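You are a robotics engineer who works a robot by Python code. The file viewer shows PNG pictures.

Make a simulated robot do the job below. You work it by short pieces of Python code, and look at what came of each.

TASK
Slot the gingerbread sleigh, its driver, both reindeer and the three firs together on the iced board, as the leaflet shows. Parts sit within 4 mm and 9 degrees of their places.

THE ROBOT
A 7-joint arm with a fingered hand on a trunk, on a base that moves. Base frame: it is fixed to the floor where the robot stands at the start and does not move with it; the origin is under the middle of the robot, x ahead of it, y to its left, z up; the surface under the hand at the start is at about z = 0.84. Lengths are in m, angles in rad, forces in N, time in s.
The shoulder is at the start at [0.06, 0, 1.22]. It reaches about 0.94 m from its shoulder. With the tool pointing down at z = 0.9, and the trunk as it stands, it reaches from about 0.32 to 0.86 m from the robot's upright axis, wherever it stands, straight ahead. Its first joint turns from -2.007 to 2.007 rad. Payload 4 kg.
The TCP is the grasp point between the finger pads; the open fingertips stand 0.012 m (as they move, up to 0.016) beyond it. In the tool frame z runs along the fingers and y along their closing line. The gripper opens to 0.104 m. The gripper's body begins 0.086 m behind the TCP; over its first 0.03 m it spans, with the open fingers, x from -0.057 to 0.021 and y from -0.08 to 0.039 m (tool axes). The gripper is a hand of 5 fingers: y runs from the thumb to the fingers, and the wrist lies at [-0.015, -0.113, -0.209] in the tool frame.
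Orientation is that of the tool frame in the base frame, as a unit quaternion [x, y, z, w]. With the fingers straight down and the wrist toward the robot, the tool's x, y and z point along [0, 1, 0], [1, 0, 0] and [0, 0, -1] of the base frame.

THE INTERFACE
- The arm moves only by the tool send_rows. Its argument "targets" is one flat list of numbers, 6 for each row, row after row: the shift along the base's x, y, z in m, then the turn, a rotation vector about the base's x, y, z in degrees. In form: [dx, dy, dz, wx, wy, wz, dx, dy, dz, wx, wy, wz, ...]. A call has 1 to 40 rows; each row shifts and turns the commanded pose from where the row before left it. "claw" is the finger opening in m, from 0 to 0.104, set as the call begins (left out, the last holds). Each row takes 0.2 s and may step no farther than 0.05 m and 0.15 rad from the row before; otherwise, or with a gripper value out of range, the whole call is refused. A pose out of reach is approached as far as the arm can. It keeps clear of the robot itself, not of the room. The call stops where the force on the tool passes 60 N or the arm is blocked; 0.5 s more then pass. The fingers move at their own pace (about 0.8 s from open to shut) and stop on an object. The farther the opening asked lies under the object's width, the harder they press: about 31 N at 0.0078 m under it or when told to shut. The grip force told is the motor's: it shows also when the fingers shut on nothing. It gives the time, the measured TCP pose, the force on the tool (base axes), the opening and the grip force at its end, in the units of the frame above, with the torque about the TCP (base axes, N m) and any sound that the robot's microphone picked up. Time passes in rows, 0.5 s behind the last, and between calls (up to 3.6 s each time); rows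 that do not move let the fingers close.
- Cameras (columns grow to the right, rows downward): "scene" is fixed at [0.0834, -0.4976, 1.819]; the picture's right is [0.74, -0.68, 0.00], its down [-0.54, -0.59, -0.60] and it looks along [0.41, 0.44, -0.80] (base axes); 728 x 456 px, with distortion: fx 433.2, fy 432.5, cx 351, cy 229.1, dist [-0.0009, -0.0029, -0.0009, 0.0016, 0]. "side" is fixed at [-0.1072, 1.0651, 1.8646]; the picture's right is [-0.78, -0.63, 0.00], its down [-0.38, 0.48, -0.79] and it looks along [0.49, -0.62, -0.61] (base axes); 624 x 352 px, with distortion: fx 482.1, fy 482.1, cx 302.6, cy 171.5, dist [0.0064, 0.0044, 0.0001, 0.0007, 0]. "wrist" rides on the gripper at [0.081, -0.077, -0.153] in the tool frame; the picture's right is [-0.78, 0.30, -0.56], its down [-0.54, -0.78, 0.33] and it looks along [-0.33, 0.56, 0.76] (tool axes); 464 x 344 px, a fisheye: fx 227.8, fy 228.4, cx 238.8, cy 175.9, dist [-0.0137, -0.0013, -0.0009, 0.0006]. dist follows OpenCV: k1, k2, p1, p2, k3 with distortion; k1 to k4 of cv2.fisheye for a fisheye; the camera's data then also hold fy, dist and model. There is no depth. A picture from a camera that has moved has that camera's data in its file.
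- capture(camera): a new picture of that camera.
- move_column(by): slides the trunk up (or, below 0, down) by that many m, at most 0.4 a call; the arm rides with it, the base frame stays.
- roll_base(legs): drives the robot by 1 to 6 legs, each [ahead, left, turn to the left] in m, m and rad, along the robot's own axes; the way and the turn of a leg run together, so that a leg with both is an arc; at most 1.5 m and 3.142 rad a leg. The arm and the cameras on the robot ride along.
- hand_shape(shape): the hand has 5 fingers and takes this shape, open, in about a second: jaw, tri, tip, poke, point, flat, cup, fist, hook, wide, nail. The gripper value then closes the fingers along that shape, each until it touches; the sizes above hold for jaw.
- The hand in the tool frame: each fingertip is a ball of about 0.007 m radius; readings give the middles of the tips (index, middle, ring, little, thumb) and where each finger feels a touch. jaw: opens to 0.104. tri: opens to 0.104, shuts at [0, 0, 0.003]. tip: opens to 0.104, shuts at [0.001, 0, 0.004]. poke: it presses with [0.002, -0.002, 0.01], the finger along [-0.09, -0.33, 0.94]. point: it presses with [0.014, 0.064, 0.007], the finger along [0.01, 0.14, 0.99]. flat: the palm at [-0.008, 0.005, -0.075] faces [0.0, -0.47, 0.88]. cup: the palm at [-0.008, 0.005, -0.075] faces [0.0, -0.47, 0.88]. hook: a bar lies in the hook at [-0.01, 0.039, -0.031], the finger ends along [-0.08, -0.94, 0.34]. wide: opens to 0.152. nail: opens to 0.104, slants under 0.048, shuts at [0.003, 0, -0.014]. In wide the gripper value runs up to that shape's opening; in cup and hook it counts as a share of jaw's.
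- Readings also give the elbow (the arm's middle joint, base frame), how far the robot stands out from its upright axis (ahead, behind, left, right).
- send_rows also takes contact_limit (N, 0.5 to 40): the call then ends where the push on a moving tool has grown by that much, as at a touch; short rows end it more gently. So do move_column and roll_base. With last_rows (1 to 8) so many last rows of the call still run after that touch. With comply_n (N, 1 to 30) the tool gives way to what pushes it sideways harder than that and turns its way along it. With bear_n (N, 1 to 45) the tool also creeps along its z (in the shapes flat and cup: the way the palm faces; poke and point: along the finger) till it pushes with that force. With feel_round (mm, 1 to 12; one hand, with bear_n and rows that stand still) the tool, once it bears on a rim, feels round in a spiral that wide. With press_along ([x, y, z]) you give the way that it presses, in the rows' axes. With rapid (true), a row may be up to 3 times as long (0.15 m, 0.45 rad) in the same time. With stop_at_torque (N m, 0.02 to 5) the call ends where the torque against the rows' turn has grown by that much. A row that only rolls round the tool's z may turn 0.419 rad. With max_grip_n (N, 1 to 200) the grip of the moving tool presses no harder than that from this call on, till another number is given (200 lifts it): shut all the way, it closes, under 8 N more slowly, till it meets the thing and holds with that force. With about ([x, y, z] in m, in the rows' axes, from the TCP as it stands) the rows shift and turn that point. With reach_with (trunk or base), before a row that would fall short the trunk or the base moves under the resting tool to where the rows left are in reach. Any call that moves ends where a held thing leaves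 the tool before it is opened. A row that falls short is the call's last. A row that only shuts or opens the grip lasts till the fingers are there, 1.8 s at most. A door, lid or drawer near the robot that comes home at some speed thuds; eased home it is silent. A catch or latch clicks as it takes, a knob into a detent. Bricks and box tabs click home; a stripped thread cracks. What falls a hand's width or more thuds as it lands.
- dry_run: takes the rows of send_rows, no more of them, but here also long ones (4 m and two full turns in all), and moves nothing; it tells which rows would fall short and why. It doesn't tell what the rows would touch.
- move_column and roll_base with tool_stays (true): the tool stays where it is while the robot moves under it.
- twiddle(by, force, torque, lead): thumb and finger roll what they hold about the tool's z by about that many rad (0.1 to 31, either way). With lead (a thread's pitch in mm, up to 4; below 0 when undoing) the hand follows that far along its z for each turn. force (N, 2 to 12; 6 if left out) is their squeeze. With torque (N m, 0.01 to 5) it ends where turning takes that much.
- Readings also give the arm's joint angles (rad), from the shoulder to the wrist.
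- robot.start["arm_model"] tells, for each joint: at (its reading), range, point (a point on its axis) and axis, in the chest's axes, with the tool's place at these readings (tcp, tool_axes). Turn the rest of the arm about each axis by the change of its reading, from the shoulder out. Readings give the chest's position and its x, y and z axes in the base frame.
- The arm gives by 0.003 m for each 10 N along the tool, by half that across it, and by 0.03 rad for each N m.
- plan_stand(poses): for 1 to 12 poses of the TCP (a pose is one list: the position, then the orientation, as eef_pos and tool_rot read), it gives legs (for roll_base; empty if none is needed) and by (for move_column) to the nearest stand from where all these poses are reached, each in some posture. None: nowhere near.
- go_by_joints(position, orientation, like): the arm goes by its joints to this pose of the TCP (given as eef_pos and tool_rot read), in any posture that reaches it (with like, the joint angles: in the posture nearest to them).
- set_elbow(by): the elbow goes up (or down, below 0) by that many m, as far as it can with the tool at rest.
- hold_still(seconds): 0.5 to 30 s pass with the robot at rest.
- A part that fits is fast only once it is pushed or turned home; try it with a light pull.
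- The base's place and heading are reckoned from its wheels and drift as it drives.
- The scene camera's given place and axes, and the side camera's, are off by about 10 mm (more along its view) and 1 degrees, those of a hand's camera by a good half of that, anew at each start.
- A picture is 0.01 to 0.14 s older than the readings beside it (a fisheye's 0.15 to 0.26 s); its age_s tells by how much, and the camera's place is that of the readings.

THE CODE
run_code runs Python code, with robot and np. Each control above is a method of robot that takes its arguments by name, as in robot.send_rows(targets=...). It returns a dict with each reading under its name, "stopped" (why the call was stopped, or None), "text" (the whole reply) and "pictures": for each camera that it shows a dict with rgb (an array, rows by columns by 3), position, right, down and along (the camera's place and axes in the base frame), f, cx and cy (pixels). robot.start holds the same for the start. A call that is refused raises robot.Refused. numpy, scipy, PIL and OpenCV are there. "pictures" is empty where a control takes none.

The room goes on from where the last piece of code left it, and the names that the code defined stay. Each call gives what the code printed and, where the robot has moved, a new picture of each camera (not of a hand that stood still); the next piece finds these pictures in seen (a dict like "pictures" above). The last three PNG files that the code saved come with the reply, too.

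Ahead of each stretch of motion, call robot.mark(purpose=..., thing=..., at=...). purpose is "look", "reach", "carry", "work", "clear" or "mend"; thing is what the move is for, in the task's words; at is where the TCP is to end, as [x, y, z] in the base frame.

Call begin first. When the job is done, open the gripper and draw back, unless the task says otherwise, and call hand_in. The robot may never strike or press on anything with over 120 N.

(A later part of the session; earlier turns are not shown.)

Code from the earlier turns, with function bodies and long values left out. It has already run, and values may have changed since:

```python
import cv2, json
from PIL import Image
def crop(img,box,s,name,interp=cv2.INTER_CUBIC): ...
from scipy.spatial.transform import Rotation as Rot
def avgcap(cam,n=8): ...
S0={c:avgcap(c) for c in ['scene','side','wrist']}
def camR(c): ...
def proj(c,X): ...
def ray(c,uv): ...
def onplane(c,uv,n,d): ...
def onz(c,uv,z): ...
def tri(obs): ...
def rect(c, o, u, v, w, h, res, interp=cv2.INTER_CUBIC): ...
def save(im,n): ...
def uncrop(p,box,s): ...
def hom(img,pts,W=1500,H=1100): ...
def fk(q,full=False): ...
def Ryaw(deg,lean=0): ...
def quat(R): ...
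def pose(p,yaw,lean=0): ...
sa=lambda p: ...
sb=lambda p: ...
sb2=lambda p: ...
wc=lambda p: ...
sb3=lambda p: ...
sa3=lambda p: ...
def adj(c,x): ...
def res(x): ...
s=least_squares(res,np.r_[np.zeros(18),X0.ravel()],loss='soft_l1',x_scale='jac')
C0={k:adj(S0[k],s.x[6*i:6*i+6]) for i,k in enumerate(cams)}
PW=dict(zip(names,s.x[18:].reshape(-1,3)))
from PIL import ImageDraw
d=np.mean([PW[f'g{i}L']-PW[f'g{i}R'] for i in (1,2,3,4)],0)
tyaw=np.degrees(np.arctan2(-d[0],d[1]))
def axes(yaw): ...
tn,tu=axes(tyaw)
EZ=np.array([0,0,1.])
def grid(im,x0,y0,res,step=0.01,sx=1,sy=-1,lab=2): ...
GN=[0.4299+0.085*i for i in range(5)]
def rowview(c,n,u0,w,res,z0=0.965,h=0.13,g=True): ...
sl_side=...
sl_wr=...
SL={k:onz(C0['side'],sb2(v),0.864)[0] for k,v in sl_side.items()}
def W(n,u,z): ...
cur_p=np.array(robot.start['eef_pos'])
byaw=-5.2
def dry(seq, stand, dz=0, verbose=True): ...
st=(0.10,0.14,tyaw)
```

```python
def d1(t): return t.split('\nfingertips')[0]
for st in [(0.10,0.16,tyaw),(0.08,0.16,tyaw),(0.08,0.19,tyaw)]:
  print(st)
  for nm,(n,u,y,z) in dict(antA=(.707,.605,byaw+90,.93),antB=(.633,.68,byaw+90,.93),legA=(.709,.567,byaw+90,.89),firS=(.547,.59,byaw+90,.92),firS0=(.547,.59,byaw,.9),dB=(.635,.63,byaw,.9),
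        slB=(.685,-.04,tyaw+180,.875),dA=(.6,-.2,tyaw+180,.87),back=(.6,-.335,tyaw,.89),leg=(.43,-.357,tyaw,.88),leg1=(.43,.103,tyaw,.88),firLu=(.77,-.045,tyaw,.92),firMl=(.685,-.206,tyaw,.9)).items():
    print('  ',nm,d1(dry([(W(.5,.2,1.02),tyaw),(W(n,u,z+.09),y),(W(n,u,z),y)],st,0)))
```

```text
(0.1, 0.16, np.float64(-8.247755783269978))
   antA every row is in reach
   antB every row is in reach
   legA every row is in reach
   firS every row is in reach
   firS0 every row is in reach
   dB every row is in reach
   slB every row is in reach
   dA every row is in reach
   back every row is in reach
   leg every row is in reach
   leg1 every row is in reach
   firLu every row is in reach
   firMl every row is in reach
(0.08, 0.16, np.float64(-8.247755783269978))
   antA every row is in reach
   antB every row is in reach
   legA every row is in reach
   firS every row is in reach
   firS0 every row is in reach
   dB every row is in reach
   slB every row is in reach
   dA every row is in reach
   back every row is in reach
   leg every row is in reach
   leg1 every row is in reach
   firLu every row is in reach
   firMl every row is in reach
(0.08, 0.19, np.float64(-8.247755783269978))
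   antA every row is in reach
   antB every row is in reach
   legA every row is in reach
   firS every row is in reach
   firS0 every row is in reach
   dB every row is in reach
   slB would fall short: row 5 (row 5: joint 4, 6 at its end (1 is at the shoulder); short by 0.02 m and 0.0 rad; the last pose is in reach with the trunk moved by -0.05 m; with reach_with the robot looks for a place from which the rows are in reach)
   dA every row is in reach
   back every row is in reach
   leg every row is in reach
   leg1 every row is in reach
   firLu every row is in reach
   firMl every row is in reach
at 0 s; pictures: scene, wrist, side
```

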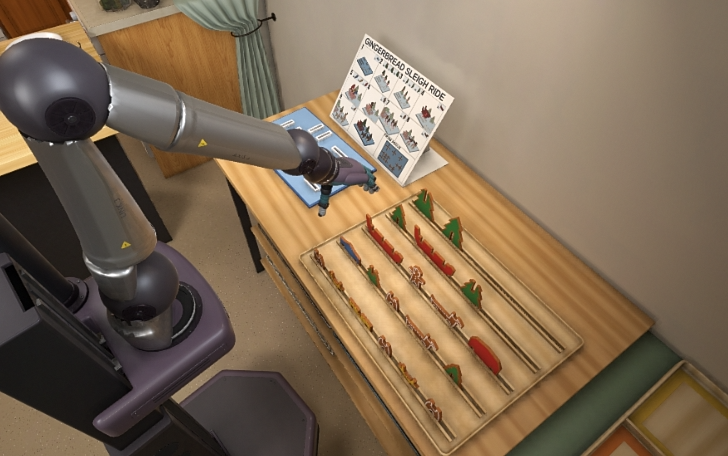

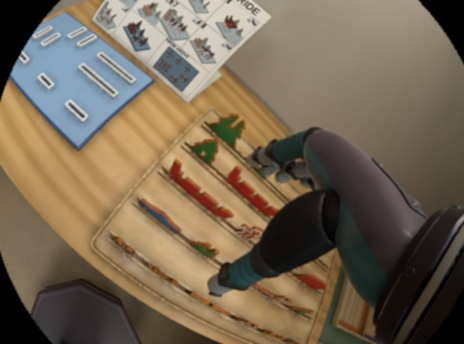

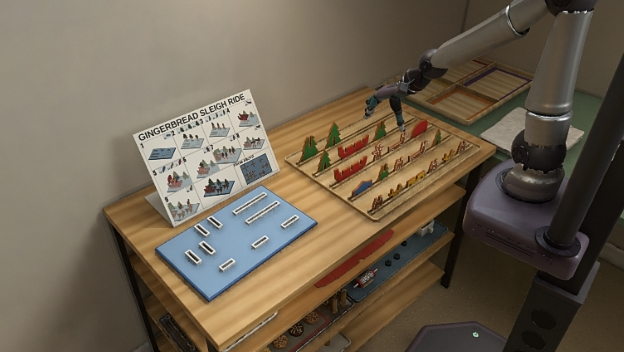

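```python
tgt=W(0.095,0.155,0)-np.array([-0.0015,0.0006,0])
th=np.radians(tyaw)-0.001
v=Rot.from_euler('z',-th/2).apply(tgt)
print(v,th)
robot.mark(purpose='reach',thing='large fir, lower half',at=[0.59,0.05,1.126])
r=robot.roll_base(legs=[[float(v[0]),float(v[1]),float(th)]]);print(r['text'])
r=robot.hand_shape(shape='tri');print(r['text'])
c=robot.capture(camera='wrist');print(c.keys())
```

```text
[0.10736618 0.14733007 0.        ] -0.14495049431846496
clock: 1.9
eef_pos: [0.5933, 0.0544, 1.1246]
tool_rot: [0.755, 0.656, -0.002, 0.0]
ft_force: [-0.2, -0.1, 0.3]
ft_torque: [0.03, -0.02, 0.02]
finger_gap: 0.1034
grip_force: 0.0
shape: jaw
fingertips: [[0.0055, 0.0577, 0.0034], [-0.0111, 0.0592, 0.0033], [-0.0275, 0.0597, 0.0004], [-0.0434, 0.0567, -0.0186], [-0.0004, -0.0596, 0.0016]]
joint angles: [0.473, 0.141, 0.382, 2.164, 0.068, 0.204, -0.173]
elbow: [0.2191, 0.1069, 1.5678]
trunk travel left (down, up): [-0.8, 0.19]
robot x, y, heading: [0.1194, 0.1411, -0.138]
stands out: [0.556, 0.276, 0.276, 0.276]
chest position: [0.1221, 0.1419, 1.2194]
chest axes: [[0.9902, -0.1399, -0.001], [0.1399, 0.9902, -0.0007], [0.0011, 0.0005, 1.0]]
clock: 2.8
eef_pos: [0.5932, 0.0544, 1.1248]
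tool_rot: [0.755, 0.656, -0.002, 0.0]
ft_force: [1.2, 0.7, -0.2]
ft_torque: [0.0, -0.02, 0.02]
finger_gap: 0.1016
grip_force: 0.0
shape: tri
fingertips: [[0.0093, 0.0583, 0.0032], [-0.0086, 0.0596, 0.0039], [-0.0252, -0.0065, -0.05], [-0.0376, -0.0098, -0.0554], [-0.0004, -0.0596, 0.0016]]
joint angles: [0.473, 0.141, 0.382, 2.164, 0.068, 0.204, -0.173]
elbow: [0.2191, 0.1069, 1.5678]
trunk travel left (down, up): [-0.8, 0.19]
robot x, y, heading: [0.1196, 0.1413, -0.138]
stands out: [0.556, 0.276, 0.276, 0.276]
chest position: [0.1221, 0.142, 1.2194]
chest axes: [[0.9902, -0.1399, -0.0009], [0.1399, 0.9902, -0.0005], [0.0009, 0.0004, 1.0]]
dict_keys(['stopped', 'text', 'taken', 'pictures'])
at 3 s; pictures: scene, wrist, side
```

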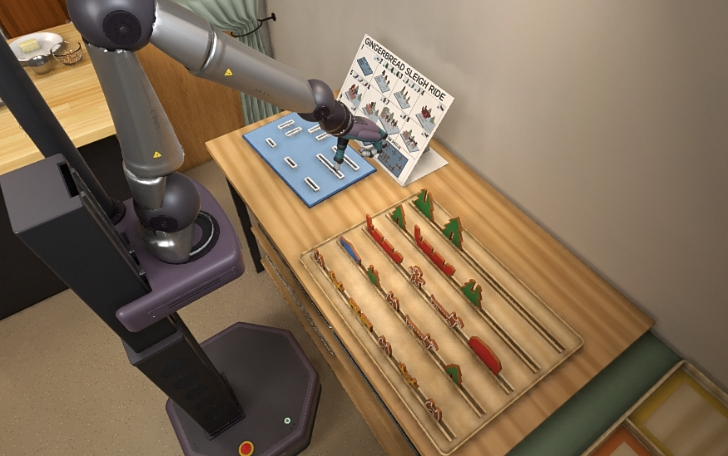

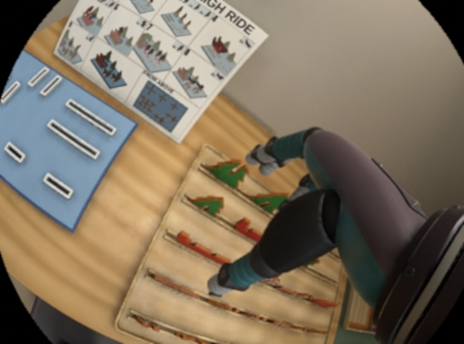

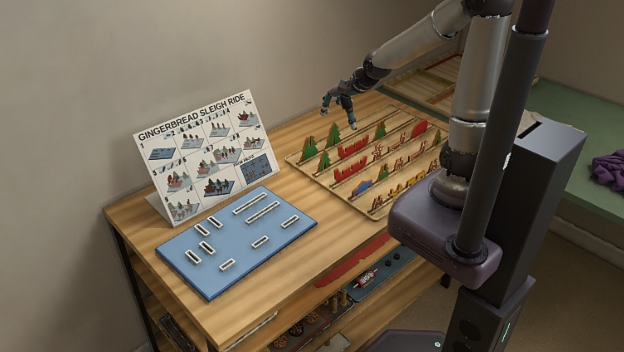

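```python
import pickle
LAST=r
VIEWS=[]
def view(tag,n=10,fixed=True):
    w=avgcap('wrist',n); w.pop('raw'); w['rgb']=w['rgb']
    v=dict(tag=tag,wrist=w,p=np.array(LAST['eef_pos']),q=np.array(LAST['tool_rot']),tips=np.array(LAST['fingertips']),gap=LAST['finger_gap'],joints=LAST['joint angles'])
    if fixed:
        for k in ('scene','side'):
            a=avgcap(k,2);a.pop('raw');v[k]=a
    VIEWS.append(v);pickle.dump(VIEWS,open('views.pkl','wb'));return v
v=view('stand')
# camera mount as told, from the start pose
def nominal_mount(w,p,R): return R.T@(w['position']-p),R.T@camR(w)
print(nominal_mount(S0['wrist'],np.array(robot.start['eef_pos']),Rot.from_quat(robot.start['tool_rot']).as_matrix()))
print(nominal_mount(v['wrist'],v['p'],Rot.from_quat(v['q']).as_matrix()))
for i in range(4):
    c=robot.capture(camera='wrist')['pictures']['wrist'];print(c['position'],c['right'],c['along'],c['age_s'])
w=adj(v['wrist'],s.x[12:18])
a=PW['lTL'];u_=PW['lTR']-a;v_=PW['lBL']-a
save(rect(w,a,u_/np.linalg.norm(u_),v_/np.linalg.norm(v_),.42,.30,.0003),'a.png')
crop(v['wrist']['rgb'],(0,0,464,344),3,'c.png',cv2.INTER_LANCZOS4)
crop(v['side']['rgb'],(300,50,420,150),8,'b.png',cv2.INTER_LANCZOS4)
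```

```text
(array([ 0.0802, -0.0779, -0.1535]), array([[-0.77591107, -0.53480124, -0.33458877],
       [ 0.29708706, -0.77766237,  0.55405822],
       [-0.55650812,  0.33049791,  0.76227938]]))
(array([ 0.08267654, -0.07898396, -0.15414365]), array([[-0.77817284, -0.53364841, -0.3311592 ],
       [ 0.2953958 , -0.77630904,  0.5568533 ],
       [-0.55424575,  0.33550508,  0.7617401 ]]))
[0.527  0.1477 1.2789] [ 0.1855 -0.8104  0.5558] [ 0.5029 -0.4077 -0.7622] 0.224
[0.527  0.1477 1.2789] [ 0.1855 -0.8104  0.5558] [ 0.5029 -0.4077 -0.7622] 0.224
[0.527  0.1477 1.2789] [ 0.1855 -0.8104  0.5558] [ 0.5029 -0.4077 -0.7622] 0.224
[0.527  0.1477 1.2789] [ 0.1855 -0.8104  0.5558] [ 0.5029 -0.4077 -0.7622] 0.224
at 3 s; pictures: a.png, c.png, b.png
```

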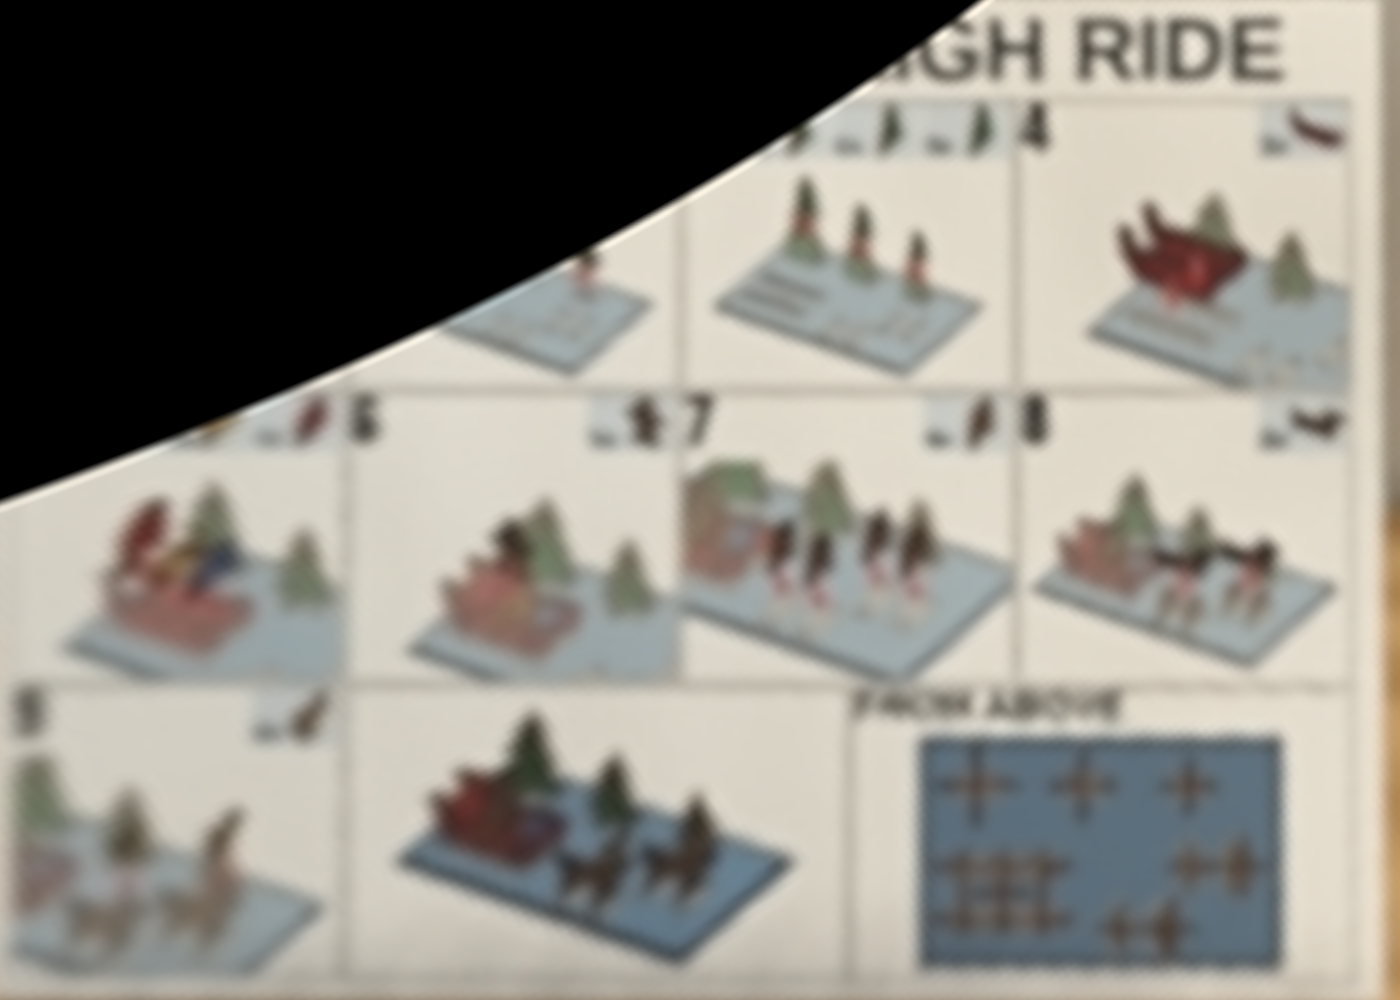

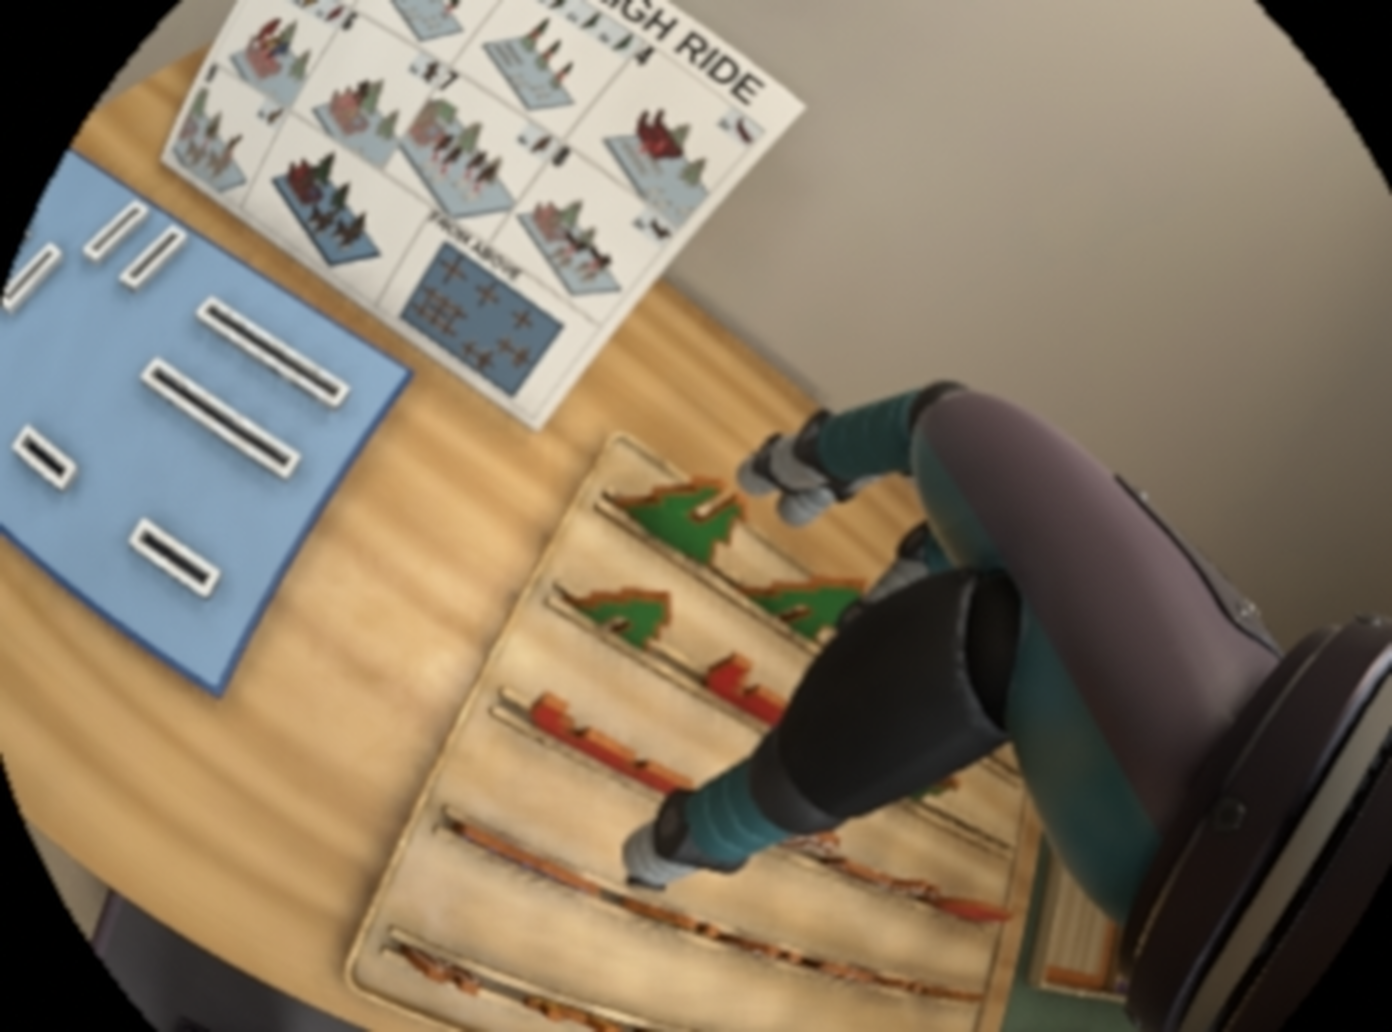

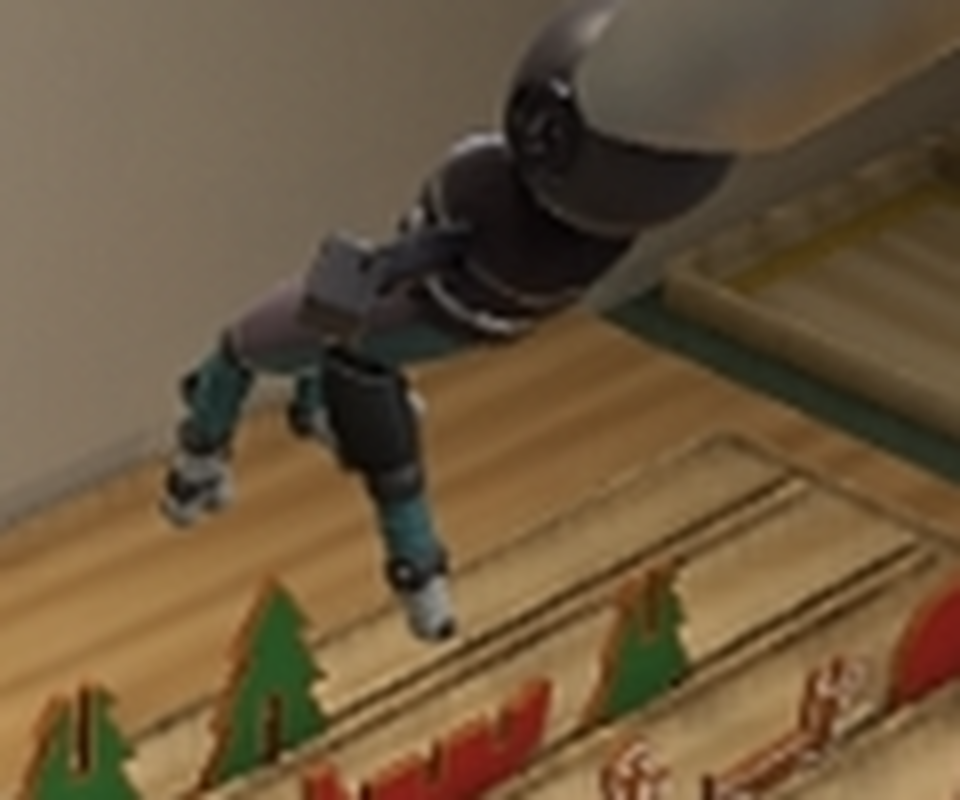

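```python
from scipy.spatial.transform import Slerp
from scipy.interpolate import CubicSpline
LOG=[]
CMD=dict(p=np.array([0.5932,0.0544,1.1250]),R=Rot.from_quat(LAST['tool_rot']).as_matrix())
def meas(): return np.array(LAST['eef_pos']),Rot.from_quat(LAST['tool_rot']).as_matrix()
def yawof(R): return np.degrees(np.arctan2(R[1,1],R[0,1]))
def short(r):
    p,R=meas();e=Rot.from_matrix(R@CMD['R'].T).as_rotvec()
    print('t',r['clock'],'stop',r['stopped'],'p',p,'meas-cmd mm',((p-CMD['p'])*1e3).round(1),'deg',np.degrees(e).round(2),'F',r['ft_force'],'T',r['ft_torque'],'gap',r['finger_gap'],'grip',r['grip_force'])
    for l in r['text'].split('\n'):
        if l.split(':')[0] not in ('clock','eef_pos','tool_rot','ft_force','ft_torque','finger_gap','grip_force','shape','elbow','trunk travel left (down, up)','robot x, y, heading','stands out','chest position','chest axes'): print('   ',l)
def send(rows,**kw):
    global LAST
    rows=np.array(rows,float).reshape(-1,6)
    r=robot.send_rows(targets=[float(x) for x in rows.ravel()],**kw);LAST=r
    if r['stopped'] is None:
        for w in rows:
            CMD['p']=CMD['p']+w[:3];CMD['R']=Rot.from_rotvec(np.radians(w[3:])).as_matrix()@CMD['R']
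    LOG.append(dict(rows=rows,kw=kw,text=r['text'],cmd=(CMD['p'].copy(),CMD['R'].copy()),p=r['eef_pos'],q=r['tool_rot'],j=r['joint angles']))
    short(r);return r
def path_rows(pts,rv=None,rad=0.05,vmax=0.042,wmax=7.5,turn=(0.0,1.0),acc=0.012):
    # polyline from the commanded place through pts with rounded corners; rv: whole turn (deg, rotation vector)
    P_=[CMD['p'].copy()]+[np.array(p,float) for p in pts];C=[P_[0]]
    for i in range(1,len(P_)-1):
        a,b,c=P_[i-1:i+2];la,lc=np.linalg.norm(a-b),np.linalg.norm(c-b)
        ri=rad[i-1] if isinstance(rad,(list,tuple)) else rad
        A=b+(a-b)/la*min(ri,la*(1 if i==1 else .5));B=b+(c-b)/lc*min(ri,lc*(1 if i==len(P_)-2 else .5))
        for t in np.linspace(0,1,25): C.append((1-t)**2*A+2*t*(1-t)*b+t*t*B)
    C.append(P_[-1]);C=np.array(C);S=np.r_[0,np.cumsum(np.linalg.norm(np.diff(C,axis=0),axis=1)+1e-9)];L=S[-1]
    rv=np.zeros(3) if rv is None else np.array(rv,float);ang=np.linalg.norm(rv)
    for n in range(1,41):
        k=np.arange(n)+.5;m=max(1.0,min(n/2,vmax/acc));v=np.minimum(1,np.minimum(k,n-k)/m);s_=np.r_[0,np.cumsum(v)];s_=s_/s_[-1]
        f=np.clip((s_-turn[0])/(turn[1]-turn[0]),0,1)
        if np.diff(s_).max()*L<=vmax and np.diff(f).max()*ang<=wmax and s_[1]*L<=acc*1.01: break
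    Q=np.stack([np.interp(s_*L,S,C[:,i]) for i in range(3)],1)
    return np.hstack([np.diff(Q,axis=0),np.diff(f)[:,None]*rv])
def rv_to(R,sgn=None):
    v=np.degrees(Rot.from_matrix(R@CMD['R'].T).as_rotvec())
    if sgn is not None and np.sign(v[2])!=sgn: a=np.linalg.norm(v);v=v/a*(a-360)
    return v
def mark(purpose,thing,at): robot.mark(purpose=purpose,thing=thing,at=[round(float(x),4) for x in at])
tp=W(0.770,0.075,0.985)
mark('reach','large fir, lower half',W(0.77,0.075,0.92))
rows=path_rows([W(0.765,0.078,1.06),tp],rv_to(Ryaw(tyaw)),rad=0.07);print(len(rows))
send(rows,claw=0.04)
v=view('hover firL lo')
crop(v['wrist']['rgb'],(0,0,464,344),3,'c.png',cv2.INTER_LANCZOS4)
print(nominal_mount(v['wrist'],*meas()))
```

```text
10
t 5.8 stop None p [ 0.7698 -0.0345  0.9842] meas-cmd mm [-3.   1.7 -0.8] deg [-0.06  0.25  0.22] F [0.3, -0.3, 0.0] T [0.0, 0.01, -0.01] gap 0.0397 grip 0.1
    fingertips: [[0.0095, 0.0281, 0.0042], [-0.0082, 0.0265, 0.0041], [-0.0252, -0.0072, -0.0552], [-0.0357, -0.0077, -0.0615], [0.0002, -0.0282, 0.0023]]
    joint angles: [0.346, 0.867, 0.216, 1.534, -0.084, 0.122, -0.178]
    joints allow a turn about the tool's z of: [2.618, -2.094]
(array([ 0.08059852, -0.07606118, -0.15262482]), array([[-0.77684832, -0.53371467, -0.33414867],
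       [ 0.29404183, -0.77671879,  0.5569985 ],
       [-0.55681782,  0.33444966,  0.76032713]]))
at 6 s; pictures: scene, wrist, side, c.png
```

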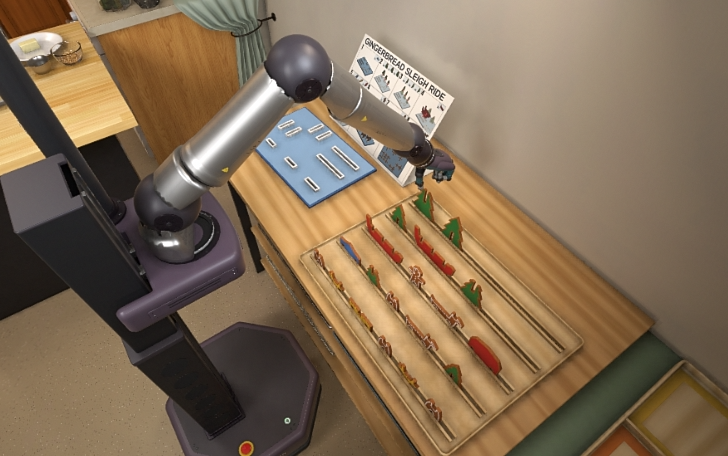

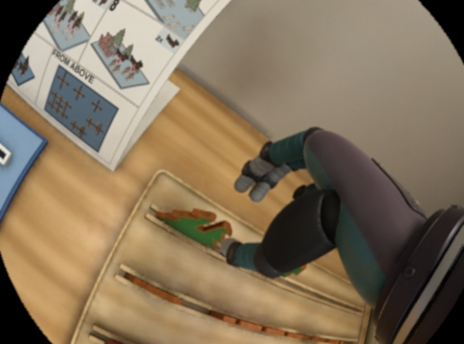

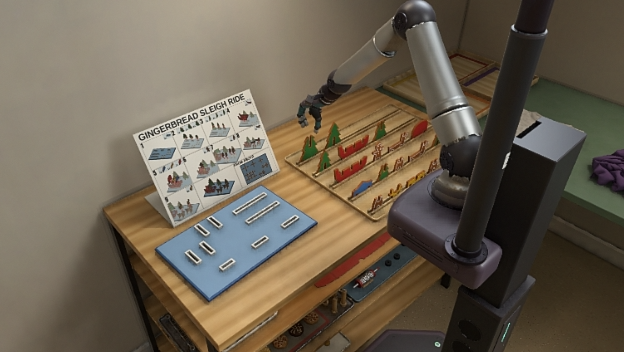

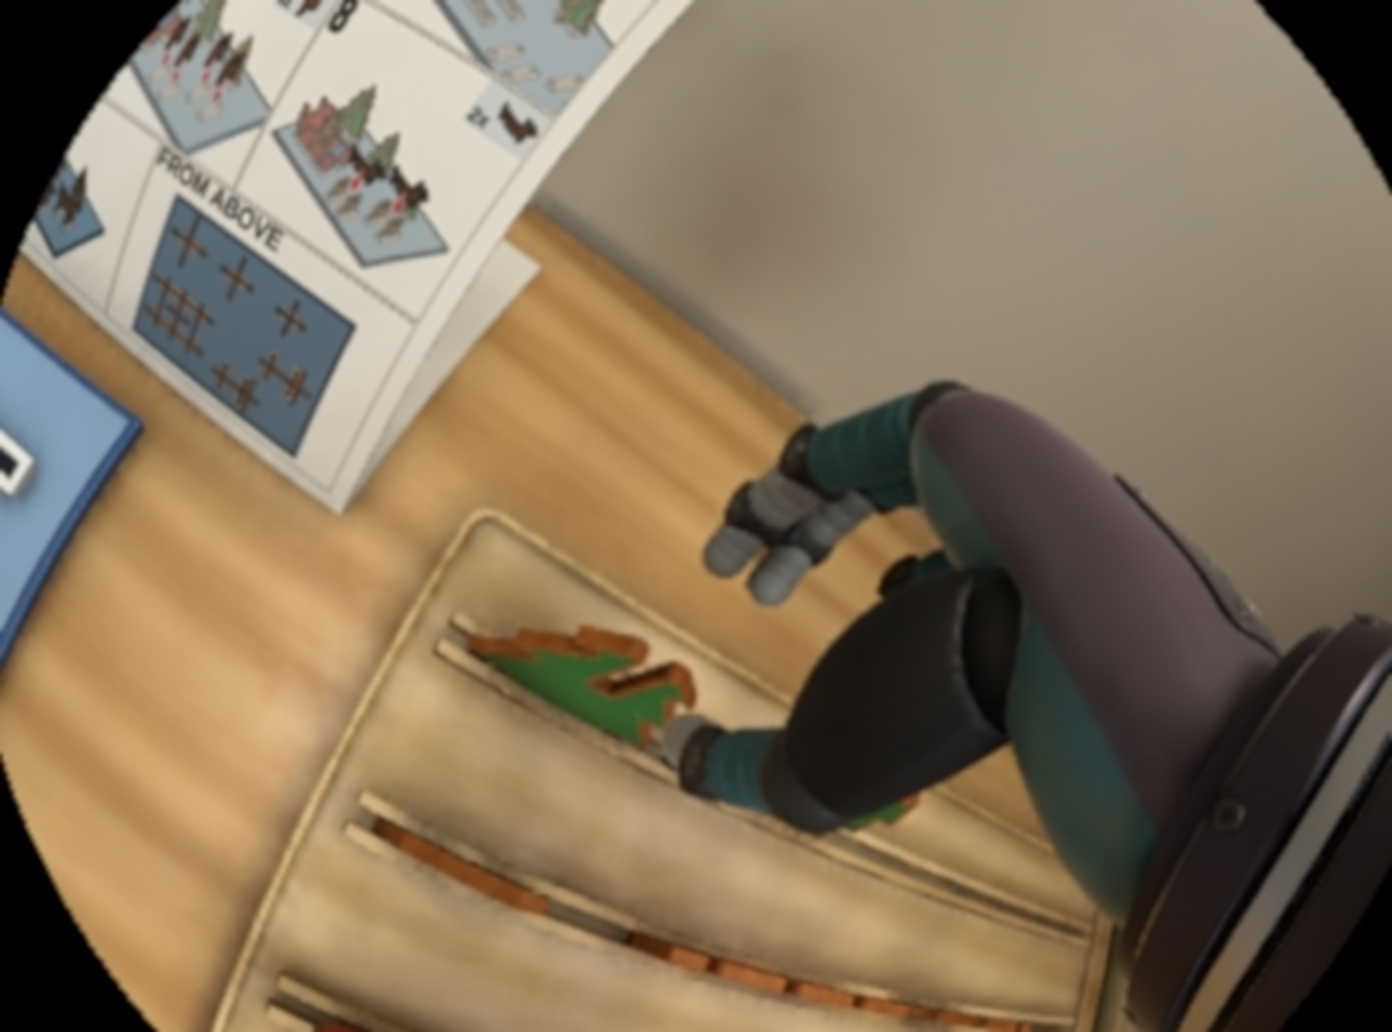

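```python
ms=[nominal_mount(S0['wrist'],np.array(robot.start['eef_pos']),Rot.from_quat(robot.start['tool_rot']).as_matrix())]+[nominal_mount(v['wrist'],v['p'],Rot.from_quat(v['q']).as_matrix()) for v in VIEWS]
MN_p=np.array([0.081,-0.0773,-0.1533]);MN_R=Rot.from_matrix([m[1] for m in ms]).mean().as_matrix()
def mkcam(base,p,R):
    c=dict(base);c['position']=np.array(p,float);c['right'],c['down'],c['along']=R.T;return c
def toolcam(w,Mp=None,MR=None): return mkcam(w,MN_p if Mp is None else Mp,MN_R if MR is None else MR)
def circ(c,X,r,n=60):
    d=X-c['position'];L=np.linalg.norm(d);d=d/L;a=np.cross(d,[0.3,0.5,1]);a/=np.linalg.norm(a);b=np.cross(d,a)
    t=np.linspace(0,2*np.pi,n)[:,None];rr=r*np.sqrt(1-(r/L)**2)
    return X-d*r*r/L+rr*(np.cos(t)*a+np.sin(t)*b)
def overlay(c,lines,box,s,cols=None,pts=None,gamma=1.0,th=1):
    x0,y0,x1,y1=box
    im=cv2.resize(c['rgb'][y0:y1,x0:x1],None,fx=s,fy=s,interpolation=cv2.INTER_CUBIC)
    if gamma!=1: im=(255*(im/255.)**gamma).astype(np.uint8)
    im=np.ascontiguousarray(im)
    for i,L in enumerate(lines):
        q=((proj(c,L)-[x0,y0]+.5)*s-.5)
        cv2.polylines(im,[np.round(q*16).astype(np.int32)],False,(0,255,255) if cols is None else cols[i],th,cv2.LINE_AA,4)
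    return im
ims=[]
for w,tips in [(S0['wrist'],robot.start['fingertips']),(VIEWS[0]['wrist'],VIEWS[0]['tips']),(VIEWS[1]['wrist'],VIEWS[1]['tips'])]:
    c=toolcam(w);ims.append(overlay(c,[circ(c,np.array(t),.007) for t in tips],(200,130,300,305),5,gamma=.7))
save(np.hstack(ims),'a.png')
```

```text
at 6 s; pictures: a.png
```

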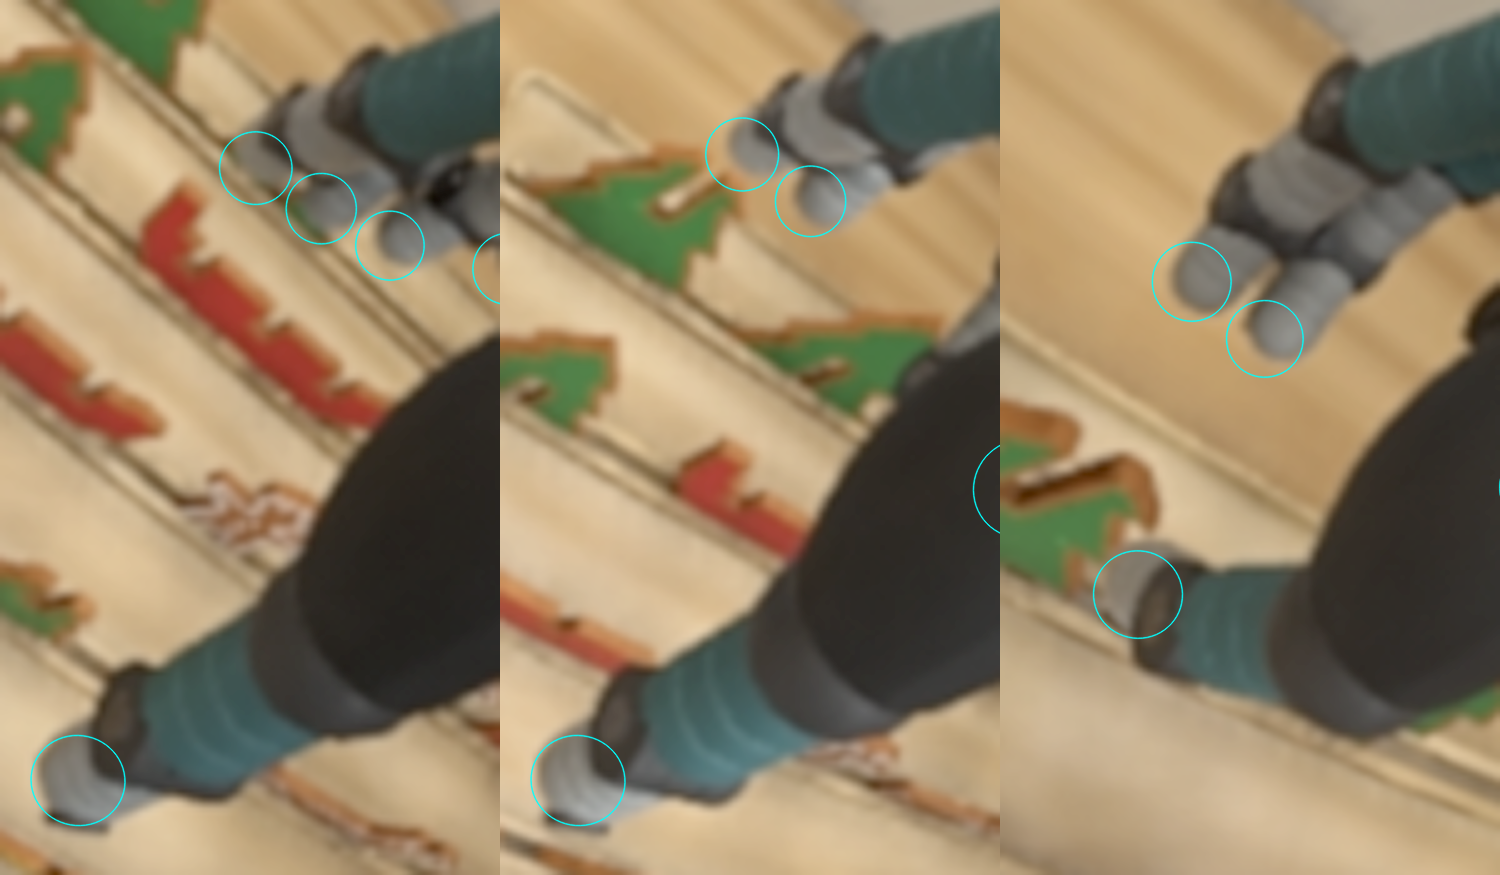

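```python
import shutil,importlib
print(shutil.which('gcc'),shutil.which('cc'),shutil.which('g++'),[ (m,importlib.util.find_spec(m) is not None) for m in ('numba','torch','jax','skimage','matplotlib','shapely')],cv2.__version__)
bn,bu=axes(byaw)
w=adj(VIEWS[0]['wrist'],s.x[12:18])
o=SL['slF']+bn*0.04+bu*0.16
save(grid(rect(w,o,-bu,-bn,0.28,0.24,0.0002),0,0,0.0002,sy=1),'a.png')
w=adj(VIEWS[1]['wrist'],s.x[12:18])
save(grid(rect(w,W(0.82,0.16,0.896),-tu,-tn,0.3,0.24,0.0002),0.16,0.82,0.0002,sx=-1),'b.png')
save(rowview(w,0.767,0.15,0.15,0.00015,z0=0.98,h=0.15),'c.png')
```

```text
None None None [('numba', False), ('torch', False), ('jax', False), ('skimage', False), ('matplotlib', False), ('shapely', False)] 4.12.0
at 6 s; pictures: a.png, b.png, c.png
```

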